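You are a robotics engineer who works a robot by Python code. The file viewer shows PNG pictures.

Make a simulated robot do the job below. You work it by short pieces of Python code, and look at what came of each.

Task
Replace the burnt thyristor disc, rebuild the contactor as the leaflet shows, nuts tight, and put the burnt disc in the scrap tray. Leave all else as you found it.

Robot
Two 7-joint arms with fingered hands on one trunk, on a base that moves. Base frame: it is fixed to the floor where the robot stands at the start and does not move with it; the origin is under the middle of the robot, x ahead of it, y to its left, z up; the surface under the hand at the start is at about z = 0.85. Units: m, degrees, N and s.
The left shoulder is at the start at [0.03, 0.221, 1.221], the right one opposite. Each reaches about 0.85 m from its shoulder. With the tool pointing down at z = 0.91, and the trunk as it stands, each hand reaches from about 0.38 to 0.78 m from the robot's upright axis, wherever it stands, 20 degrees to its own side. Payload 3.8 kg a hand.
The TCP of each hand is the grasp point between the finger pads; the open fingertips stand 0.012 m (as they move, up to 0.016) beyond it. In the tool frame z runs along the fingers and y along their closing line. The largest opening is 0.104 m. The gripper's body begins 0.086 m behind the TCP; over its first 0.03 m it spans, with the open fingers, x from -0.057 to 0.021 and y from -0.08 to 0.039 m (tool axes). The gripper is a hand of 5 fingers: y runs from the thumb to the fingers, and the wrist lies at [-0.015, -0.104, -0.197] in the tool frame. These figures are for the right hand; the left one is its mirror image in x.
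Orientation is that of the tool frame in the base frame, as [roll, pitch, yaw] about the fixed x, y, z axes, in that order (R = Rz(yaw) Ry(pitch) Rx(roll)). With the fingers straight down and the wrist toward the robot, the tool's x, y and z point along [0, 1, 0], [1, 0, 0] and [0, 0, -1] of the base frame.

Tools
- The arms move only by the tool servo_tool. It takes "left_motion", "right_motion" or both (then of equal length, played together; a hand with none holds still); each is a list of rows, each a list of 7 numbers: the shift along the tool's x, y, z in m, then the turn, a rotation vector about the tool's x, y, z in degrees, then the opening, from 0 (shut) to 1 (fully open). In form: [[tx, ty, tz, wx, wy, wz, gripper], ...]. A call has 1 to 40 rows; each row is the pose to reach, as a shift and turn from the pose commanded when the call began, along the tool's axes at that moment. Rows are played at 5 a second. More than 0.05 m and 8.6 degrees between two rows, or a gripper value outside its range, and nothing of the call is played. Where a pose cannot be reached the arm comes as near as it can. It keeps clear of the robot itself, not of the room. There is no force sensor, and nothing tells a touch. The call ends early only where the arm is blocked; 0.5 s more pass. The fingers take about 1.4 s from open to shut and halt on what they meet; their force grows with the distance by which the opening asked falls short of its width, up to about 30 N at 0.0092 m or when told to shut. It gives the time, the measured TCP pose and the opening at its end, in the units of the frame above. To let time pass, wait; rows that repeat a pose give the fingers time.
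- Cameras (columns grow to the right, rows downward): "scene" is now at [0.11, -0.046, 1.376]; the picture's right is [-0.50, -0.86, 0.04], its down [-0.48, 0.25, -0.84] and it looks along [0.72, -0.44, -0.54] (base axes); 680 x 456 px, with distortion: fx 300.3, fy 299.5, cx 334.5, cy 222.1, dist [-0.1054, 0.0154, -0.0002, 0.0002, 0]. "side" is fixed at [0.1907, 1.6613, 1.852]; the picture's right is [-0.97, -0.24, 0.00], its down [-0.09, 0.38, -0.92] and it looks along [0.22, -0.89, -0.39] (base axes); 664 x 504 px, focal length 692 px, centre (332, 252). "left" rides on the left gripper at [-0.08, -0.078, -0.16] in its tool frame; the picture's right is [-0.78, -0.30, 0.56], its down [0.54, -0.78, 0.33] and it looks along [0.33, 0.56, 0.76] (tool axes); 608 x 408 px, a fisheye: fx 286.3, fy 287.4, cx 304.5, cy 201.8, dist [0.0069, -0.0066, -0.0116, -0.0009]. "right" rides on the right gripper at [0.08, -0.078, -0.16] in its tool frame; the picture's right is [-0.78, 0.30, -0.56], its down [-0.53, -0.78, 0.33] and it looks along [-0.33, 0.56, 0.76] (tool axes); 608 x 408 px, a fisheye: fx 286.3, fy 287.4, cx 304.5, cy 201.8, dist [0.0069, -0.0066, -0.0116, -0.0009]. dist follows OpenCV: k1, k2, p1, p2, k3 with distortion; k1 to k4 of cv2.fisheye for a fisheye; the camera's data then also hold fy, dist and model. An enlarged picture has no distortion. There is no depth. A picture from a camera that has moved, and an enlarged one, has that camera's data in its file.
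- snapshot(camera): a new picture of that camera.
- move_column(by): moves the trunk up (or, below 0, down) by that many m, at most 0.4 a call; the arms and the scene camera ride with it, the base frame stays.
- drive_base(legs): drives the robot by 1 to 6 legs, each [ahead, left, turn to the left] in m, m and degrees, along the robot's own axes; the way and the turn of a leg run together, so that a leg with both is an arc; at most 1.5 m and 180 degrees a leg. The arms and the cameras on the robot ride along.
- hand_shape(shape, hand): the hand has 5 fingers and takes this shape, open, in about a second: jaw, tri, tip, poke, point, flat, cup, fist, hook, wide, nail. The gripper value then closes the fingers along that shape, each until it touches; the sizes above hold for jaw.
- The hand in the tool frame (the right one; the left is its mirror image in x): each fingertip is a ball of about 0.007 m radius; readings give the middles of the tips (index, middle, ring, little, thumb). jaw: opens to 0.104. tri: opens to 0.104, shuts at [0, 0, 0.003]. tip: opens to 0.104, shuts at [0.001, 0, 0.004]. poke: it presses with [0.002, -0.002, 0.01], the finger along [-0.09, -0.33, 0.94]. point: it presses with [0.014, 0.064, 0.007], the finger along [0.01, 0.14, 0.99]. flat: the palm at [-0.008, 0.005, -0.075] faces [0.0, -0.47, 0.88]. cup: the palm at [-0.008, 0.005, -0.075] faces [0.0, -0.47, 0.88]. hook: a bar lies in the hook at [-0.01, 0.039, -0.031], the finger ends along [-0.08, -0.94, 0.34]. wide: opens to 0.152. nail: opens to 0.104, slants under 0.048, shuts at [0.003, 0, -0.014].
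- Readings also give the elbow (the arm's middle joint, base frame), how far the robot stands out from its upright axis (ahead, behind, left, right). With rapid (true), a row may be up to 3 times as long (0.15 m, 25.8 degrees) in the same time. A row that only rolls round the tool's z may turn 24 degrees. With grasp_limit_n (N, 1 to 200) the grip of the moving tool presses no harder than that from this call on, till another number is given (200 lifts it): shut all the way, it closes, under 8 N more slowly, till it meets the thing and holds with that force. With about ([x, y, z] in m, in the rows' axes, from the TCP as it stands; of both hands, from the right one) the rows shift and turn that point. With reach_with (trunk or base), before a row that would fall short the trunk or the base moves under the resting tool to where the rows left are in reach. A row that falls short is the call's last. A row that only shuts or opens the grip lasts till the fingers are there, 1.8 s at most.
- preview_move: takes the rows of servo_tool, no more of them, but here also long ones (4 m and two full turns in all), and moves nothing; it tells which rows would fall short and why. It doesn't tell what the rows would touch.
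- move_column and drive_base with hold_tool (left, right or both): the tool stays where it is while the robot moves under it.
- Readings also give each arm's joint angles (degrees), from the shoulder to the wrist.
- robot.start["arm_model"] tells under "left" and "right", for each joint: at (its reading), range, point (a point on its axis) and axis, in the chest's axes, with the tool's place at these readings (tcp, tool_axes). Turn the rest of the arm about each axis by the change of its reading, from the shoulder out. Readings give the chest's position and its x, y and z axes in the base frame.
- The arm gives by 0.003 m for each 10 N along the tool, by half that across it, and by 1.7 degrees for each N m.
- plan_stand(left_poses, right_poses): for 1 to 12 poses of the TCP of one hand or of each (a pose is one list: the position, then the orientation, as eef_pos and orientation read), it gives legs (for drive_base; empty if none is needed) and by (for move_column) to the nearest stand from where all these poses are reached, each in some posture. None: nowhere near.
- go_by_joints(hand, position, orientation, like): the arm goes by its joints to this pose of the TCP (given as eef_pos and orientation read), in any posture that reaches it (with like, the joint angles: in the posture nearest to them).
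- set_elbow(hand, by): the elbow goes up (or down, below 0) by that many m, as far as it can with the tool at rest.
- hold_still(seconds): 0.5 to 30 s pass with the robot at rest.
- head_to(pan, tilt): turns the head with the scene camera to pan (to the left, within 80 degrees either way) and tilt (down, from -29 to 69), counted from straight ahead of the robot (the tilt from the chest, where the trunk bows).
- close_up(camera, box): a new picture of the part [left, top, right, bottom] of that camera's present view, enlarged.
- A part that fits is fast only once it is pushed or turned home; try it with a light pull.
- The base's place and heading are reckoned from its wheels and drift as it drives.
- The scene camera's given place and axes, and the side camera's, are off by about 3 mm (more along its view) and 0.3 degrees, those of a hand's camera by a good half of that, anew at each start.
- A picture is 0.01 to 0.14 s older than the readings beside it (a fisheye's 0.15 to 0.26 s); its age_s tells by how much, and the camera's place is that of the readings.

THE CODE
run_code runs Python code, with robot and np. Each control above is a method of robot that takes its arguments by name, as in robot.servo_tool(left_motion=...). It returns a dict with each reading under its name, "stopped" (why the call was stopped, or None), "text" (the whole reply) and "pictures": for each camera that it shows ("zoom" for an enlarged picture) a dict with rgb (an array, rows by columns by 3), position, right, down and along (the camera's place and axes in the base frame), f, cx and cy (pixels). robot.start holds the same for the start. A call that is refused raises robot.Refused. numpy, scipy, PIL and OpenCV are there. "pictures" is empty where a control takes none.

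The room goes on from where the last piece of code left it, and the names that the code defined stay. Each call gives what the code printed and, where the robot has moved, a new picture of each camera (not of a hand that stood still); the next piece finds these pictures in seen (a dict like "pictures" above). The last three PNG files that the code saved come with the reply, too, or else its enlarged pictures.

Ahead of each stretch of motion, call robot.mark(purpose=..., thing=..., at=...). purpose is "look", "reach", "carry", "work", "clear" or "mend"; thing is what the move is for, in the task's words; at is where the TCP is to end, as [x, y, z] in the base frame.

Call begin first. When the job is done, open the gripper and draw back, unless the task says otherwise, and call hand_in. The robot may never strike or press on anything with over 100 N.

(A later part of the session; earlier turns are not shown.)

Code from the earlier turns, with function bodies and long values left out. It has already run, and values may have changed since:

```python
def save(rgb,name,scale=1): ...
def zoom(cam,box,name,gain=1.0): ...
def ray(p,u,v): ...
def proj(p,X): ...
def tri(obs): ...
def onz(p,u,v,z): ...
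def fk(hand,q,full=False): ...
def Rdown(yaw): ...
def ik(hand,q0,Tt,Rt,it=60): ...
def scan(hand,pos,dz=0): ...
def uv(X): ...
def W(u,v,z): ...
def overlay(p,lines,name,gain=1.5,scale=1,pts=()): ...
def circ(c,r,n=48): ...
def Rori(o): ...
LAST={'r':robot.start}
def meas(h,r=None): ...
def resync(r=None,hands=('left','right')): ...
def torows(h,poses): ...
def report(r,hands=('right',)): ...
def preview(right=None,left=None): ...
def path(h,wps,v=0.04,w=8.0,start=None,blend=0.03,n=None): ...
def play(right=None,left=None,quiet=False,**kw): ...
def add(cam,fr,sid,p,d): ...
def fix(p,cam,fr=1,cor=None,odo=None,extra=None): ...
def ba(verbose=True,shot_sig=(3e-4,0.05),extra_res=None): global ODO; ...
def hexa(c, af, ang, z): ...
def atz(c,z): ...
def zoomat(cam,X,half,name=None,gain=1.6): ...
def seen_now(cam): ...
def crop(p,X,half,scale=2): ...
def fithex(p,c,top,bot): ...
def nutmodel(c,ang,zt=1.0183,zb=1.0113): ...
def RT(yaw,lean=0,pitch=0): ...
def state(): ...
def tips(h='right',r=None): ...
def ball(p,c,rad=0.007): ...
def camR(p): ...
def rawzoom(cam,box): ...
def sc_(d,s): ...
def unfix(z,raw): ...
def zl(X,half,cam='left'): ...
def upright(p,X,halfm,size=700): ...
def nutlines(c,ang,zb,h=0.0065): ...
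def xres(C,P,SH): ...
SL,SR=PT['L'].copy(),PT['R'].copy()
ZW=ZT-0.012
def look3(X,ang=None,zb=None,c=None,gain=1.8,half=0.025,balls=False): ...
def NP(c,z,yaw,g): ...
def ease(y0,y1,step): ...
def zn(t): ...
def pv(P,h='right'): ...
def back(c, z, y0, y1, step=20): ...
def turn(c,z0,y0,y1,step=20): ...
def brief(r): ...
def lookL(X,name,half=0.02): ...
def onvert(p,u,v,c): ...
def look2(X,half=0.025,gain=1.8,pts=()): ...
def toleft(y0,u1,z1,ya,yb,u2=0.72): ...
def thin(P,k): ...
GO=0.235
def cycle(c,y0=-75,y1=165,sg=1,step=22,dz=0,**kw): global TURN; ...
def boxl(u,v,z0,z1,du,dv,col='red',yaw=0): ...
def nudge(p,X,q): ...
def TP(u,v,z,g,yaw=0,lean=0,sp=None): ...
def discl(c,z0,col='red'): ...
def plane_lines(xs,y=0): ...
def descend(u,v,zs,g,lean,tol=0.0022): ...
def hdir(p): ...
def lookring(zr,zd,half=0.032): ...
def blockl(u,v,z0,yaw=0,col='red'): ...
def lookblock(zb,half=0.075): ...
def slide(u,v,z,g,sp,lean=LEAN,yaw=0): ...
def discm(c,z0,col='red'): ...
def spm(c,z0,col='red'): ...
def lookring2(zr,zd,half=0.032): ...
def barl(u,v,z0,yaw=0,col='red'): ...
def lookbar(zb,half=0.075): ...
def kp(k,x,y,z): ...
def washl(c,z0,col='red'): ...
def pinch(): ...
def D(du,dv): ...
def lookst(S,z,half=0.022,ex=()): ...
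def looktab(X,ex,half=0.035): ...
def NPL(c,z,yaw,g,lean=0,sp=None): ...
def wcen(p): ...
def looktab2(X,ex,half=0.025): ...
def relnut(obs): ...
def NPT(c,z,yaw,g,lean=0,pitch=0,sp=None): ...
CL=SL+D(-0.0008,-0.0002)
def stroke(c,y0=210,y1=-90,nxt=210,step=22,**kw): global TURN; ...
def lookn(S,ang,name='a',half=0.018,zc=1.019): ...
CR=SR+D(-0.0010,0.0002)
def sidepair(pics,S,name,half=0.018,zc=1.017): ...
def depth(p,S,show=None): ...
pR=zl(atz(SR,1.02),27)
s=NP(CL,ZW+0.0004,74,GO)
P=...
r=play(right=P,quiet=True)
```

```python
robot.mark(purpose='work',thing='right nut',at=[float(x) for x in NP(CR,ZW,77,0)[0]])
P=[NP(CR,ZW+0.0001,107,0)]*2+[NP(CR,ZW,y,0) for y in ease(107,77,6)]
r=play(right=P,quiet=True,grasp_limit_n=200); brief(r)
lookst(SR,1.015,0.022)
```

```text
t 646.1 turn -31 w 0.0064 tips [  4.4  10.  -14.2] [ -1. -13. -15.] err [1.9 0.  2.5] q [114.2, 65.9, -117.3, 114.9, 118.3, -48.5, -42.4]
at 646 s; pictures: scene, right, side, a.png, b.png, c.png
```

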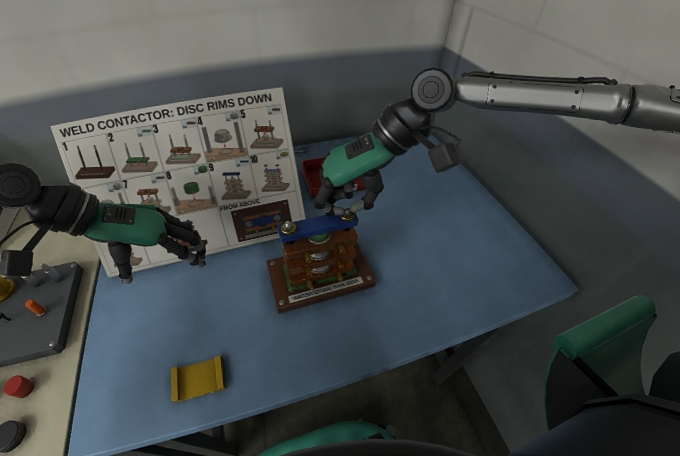

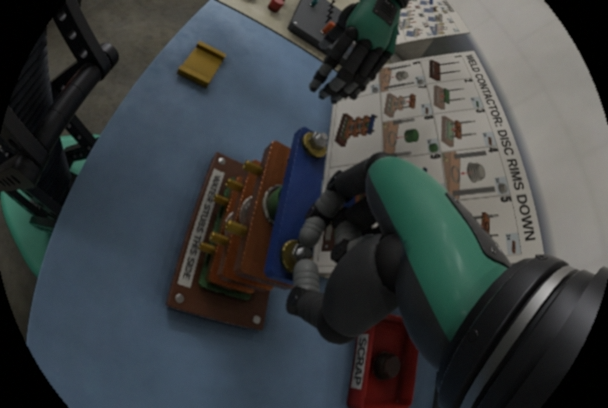

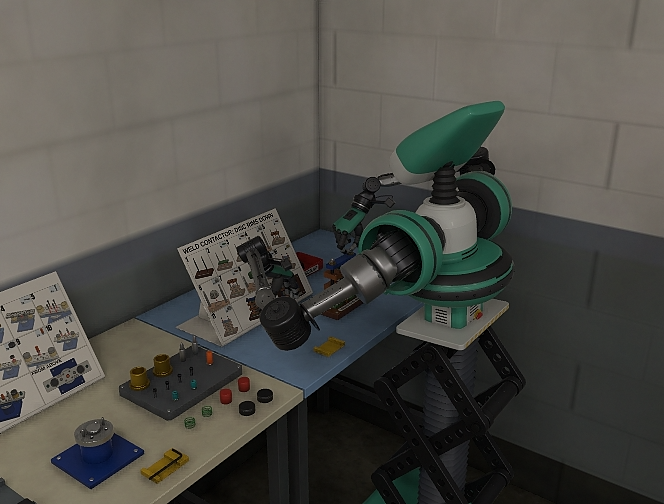

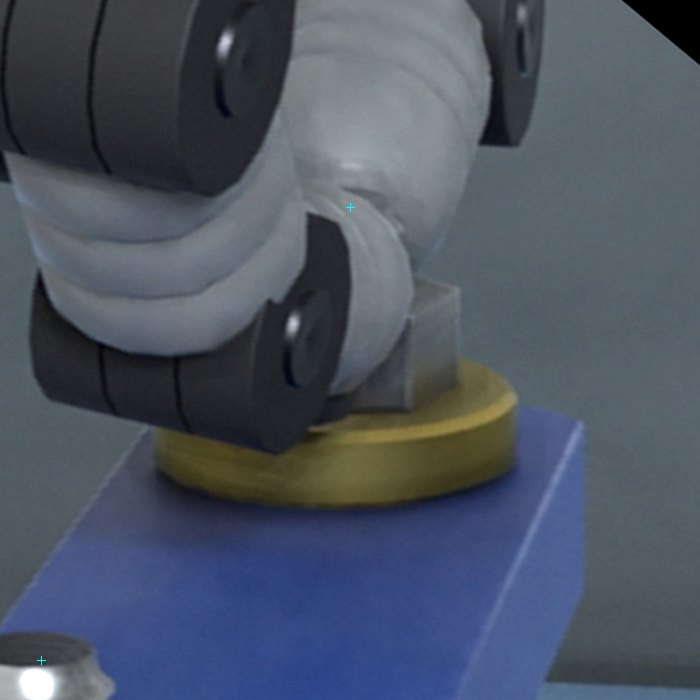

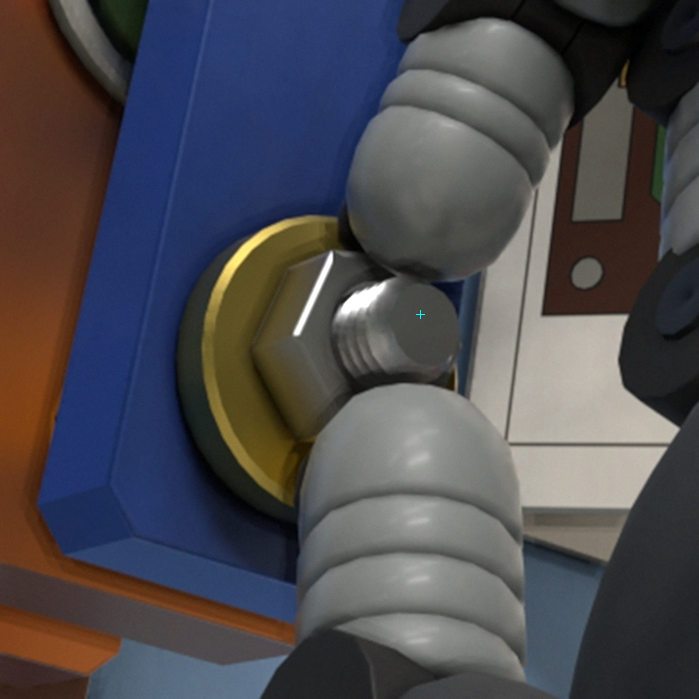

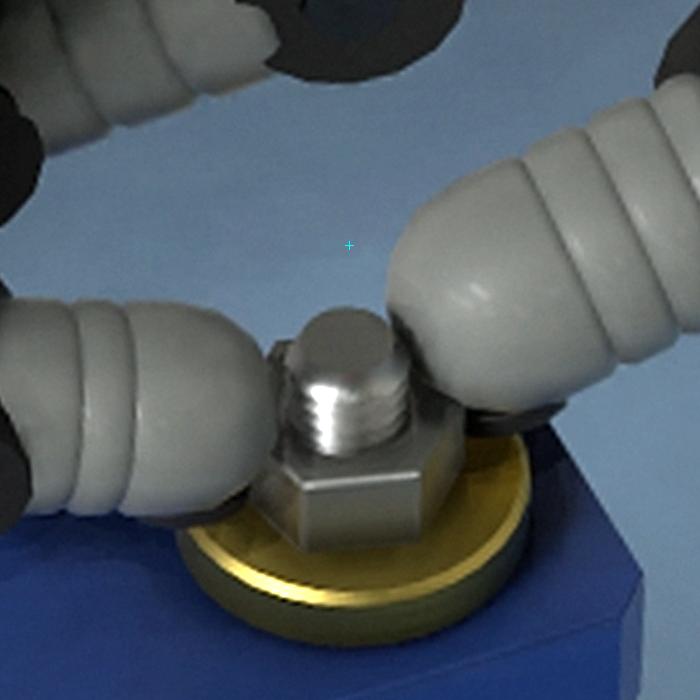

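```python
end=TP(0.70,-0.14,1.10,1.0,yaw=60)
robot.mark(purpose='clear',thing='right nut',at=[float(x) for x in end[0]])
s=NP(CR,ZW+0.001,77,GO)
P=[s]
P+=path('right',[NP(CR,1.040,77,GO)+(0.014,),TP(0.682,-0.06,1.072,0.5,yaw=72,sp=0.025),end+(0.03,)],start=s)
print(len(P),pv(P))
r=play(right=P,quiet=True); brief(r); print(r['right_elbow'] if 'right_elbow' in r else [k for k in r])
pR=zl(atz(SR,1.02),27); pL=zl(atz(SL,1.02),27)
print('depth R',depth(pR,SR),'depth L',depth(pL,SL))
lookn(SR,43,'a'); lookn(SL,38,'b')
X=0.5*(SL+SR); X=atz(X,0.94)
zz=upright(zl(X,110),X,0.12,900); overlay(zz,[],'c.png',1.8)
```

```text
10 every row is in reach
t 649.4 turn -31 w 0.0913 tips [ 0.4 55.6  2.5] [  1.2 -55.1   2.9] err [ 1.3 -1.6  0.6] q [125.3, 78.6, -112.9, 110.4, 118.0, -63.6, -33.1]
[0.1898, -0.495, 1.2573]
depth R (np.float64(172.3), np.float64(126.46), np.float64(-0.029), 11) depth L (np.float64(183.3), np.float64(117.59), np.float64(-0.008), 11)
at 651 s; pictures: scene, right, side, a.png, b.png, c.png
```

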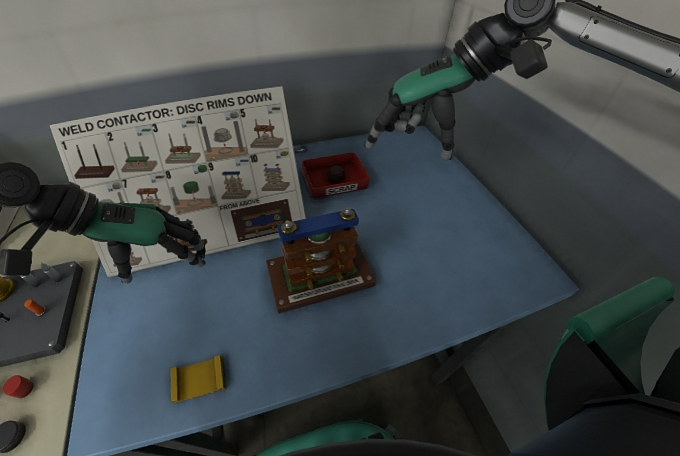

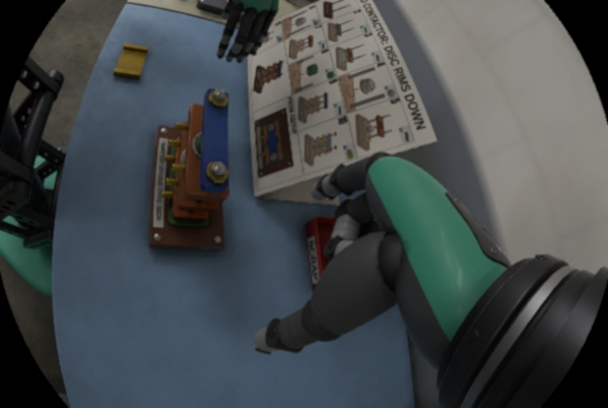

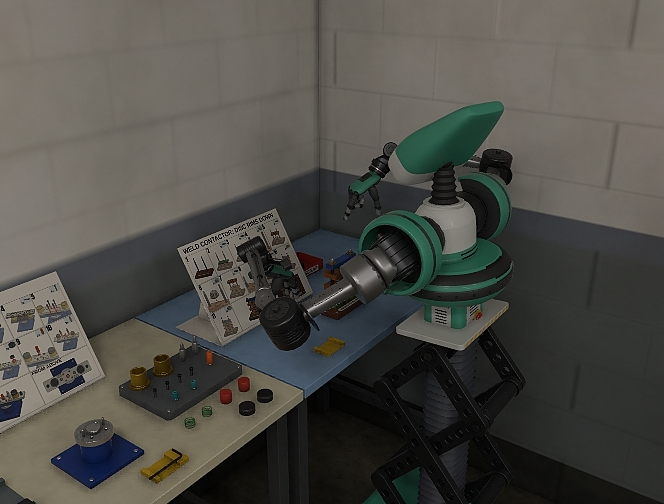

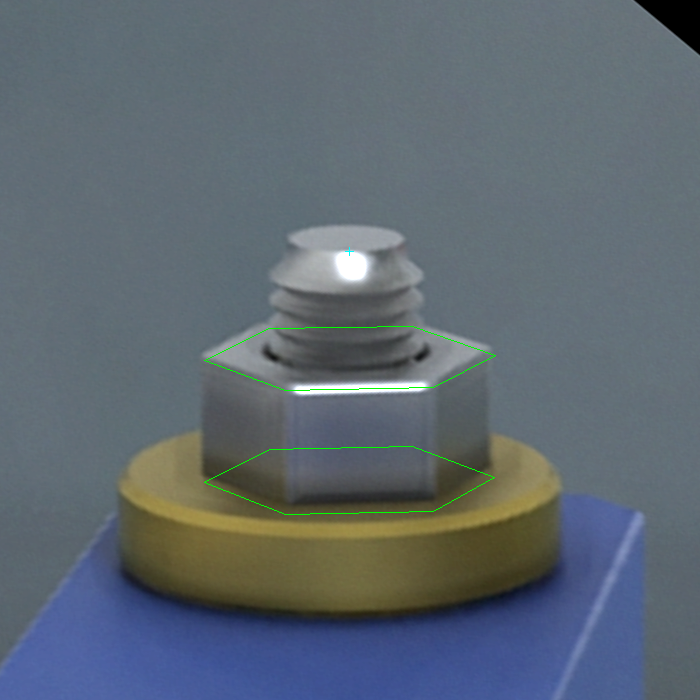

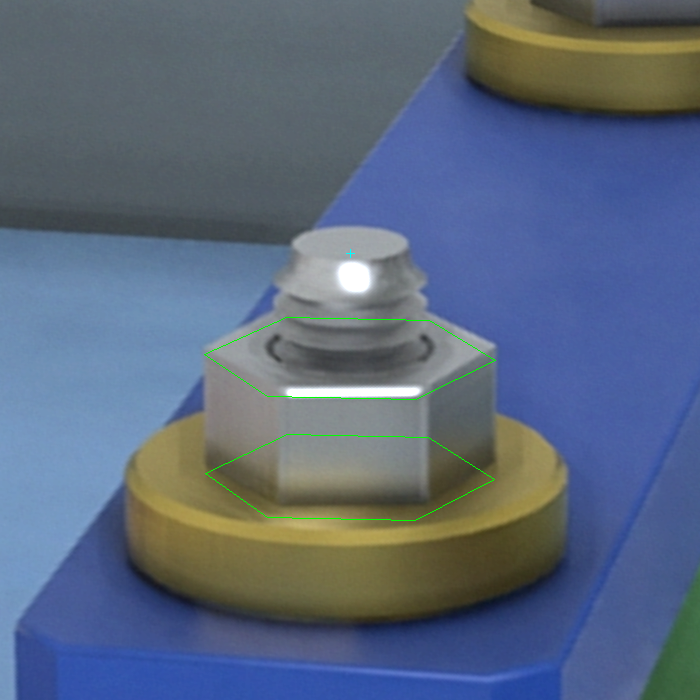

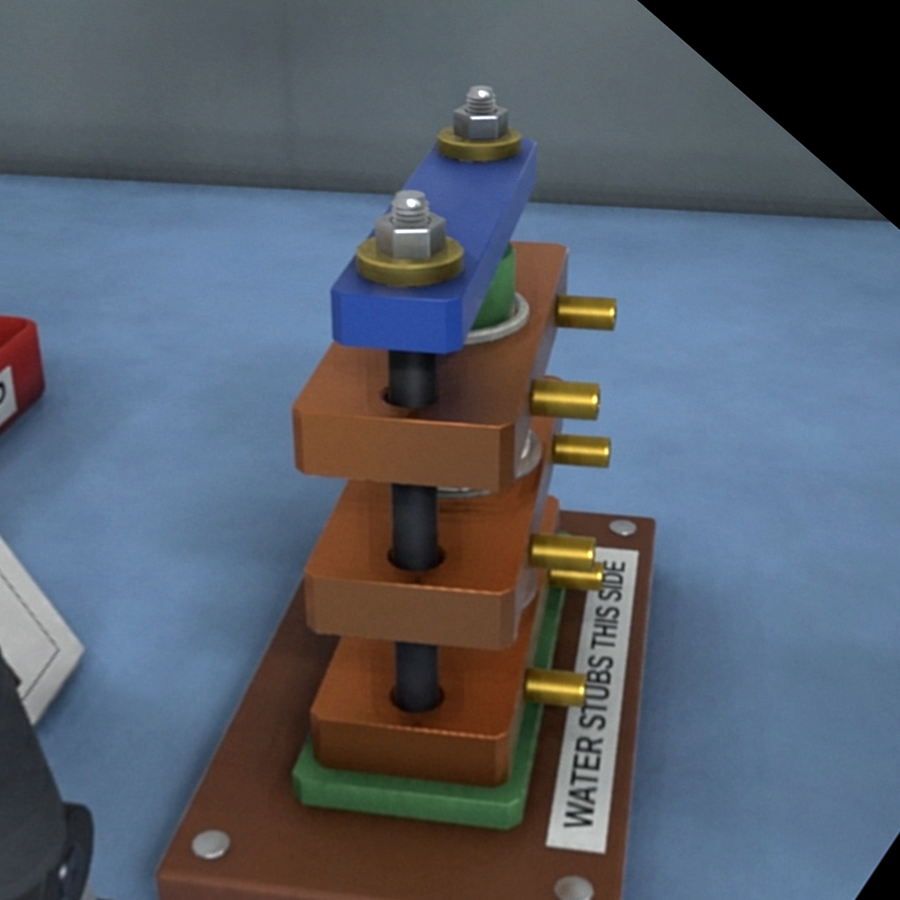

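```python
from PIL import Image
def sv(box,name,g=1.8,cam='scene'):
    p=robot.close_up(camera=cam,box=box)['pictures']['zoom']
    Image.fromarray(np.clip(p['rgb'].astype(float)*g,0,255).astype(np.uint8)).save(name)
sv([255,195,385,320],'a.png')
sv([290,135,385,205],'b.png')
sv([45,80,315,285],'c.png',1.4)
```

```text
at 654 s; pictures: a.png, b.png, c.png
```

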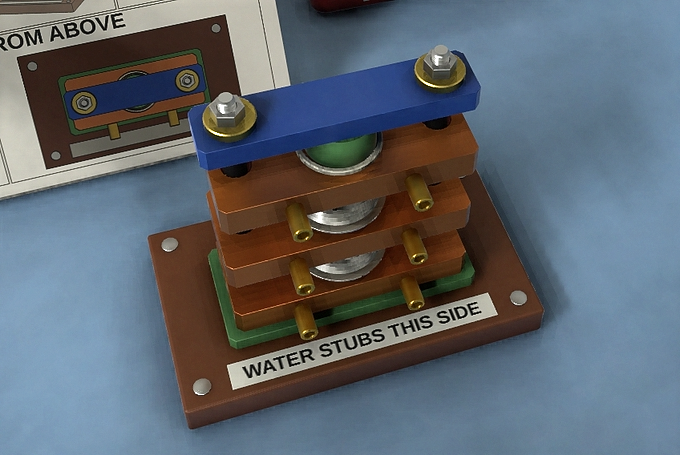

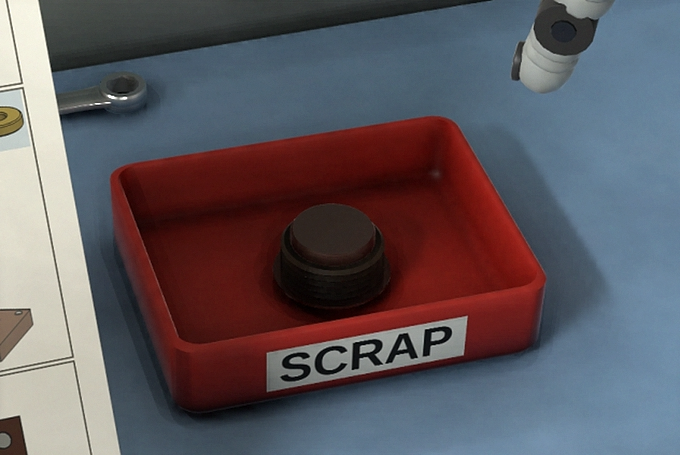

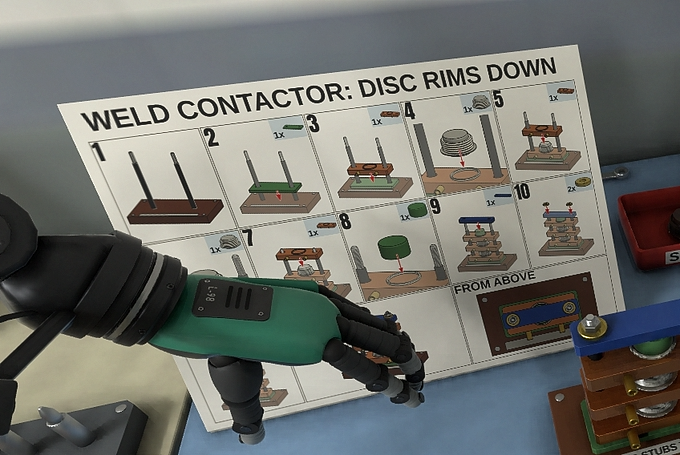

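Request:
hand_in()

```text
Handed in.
```

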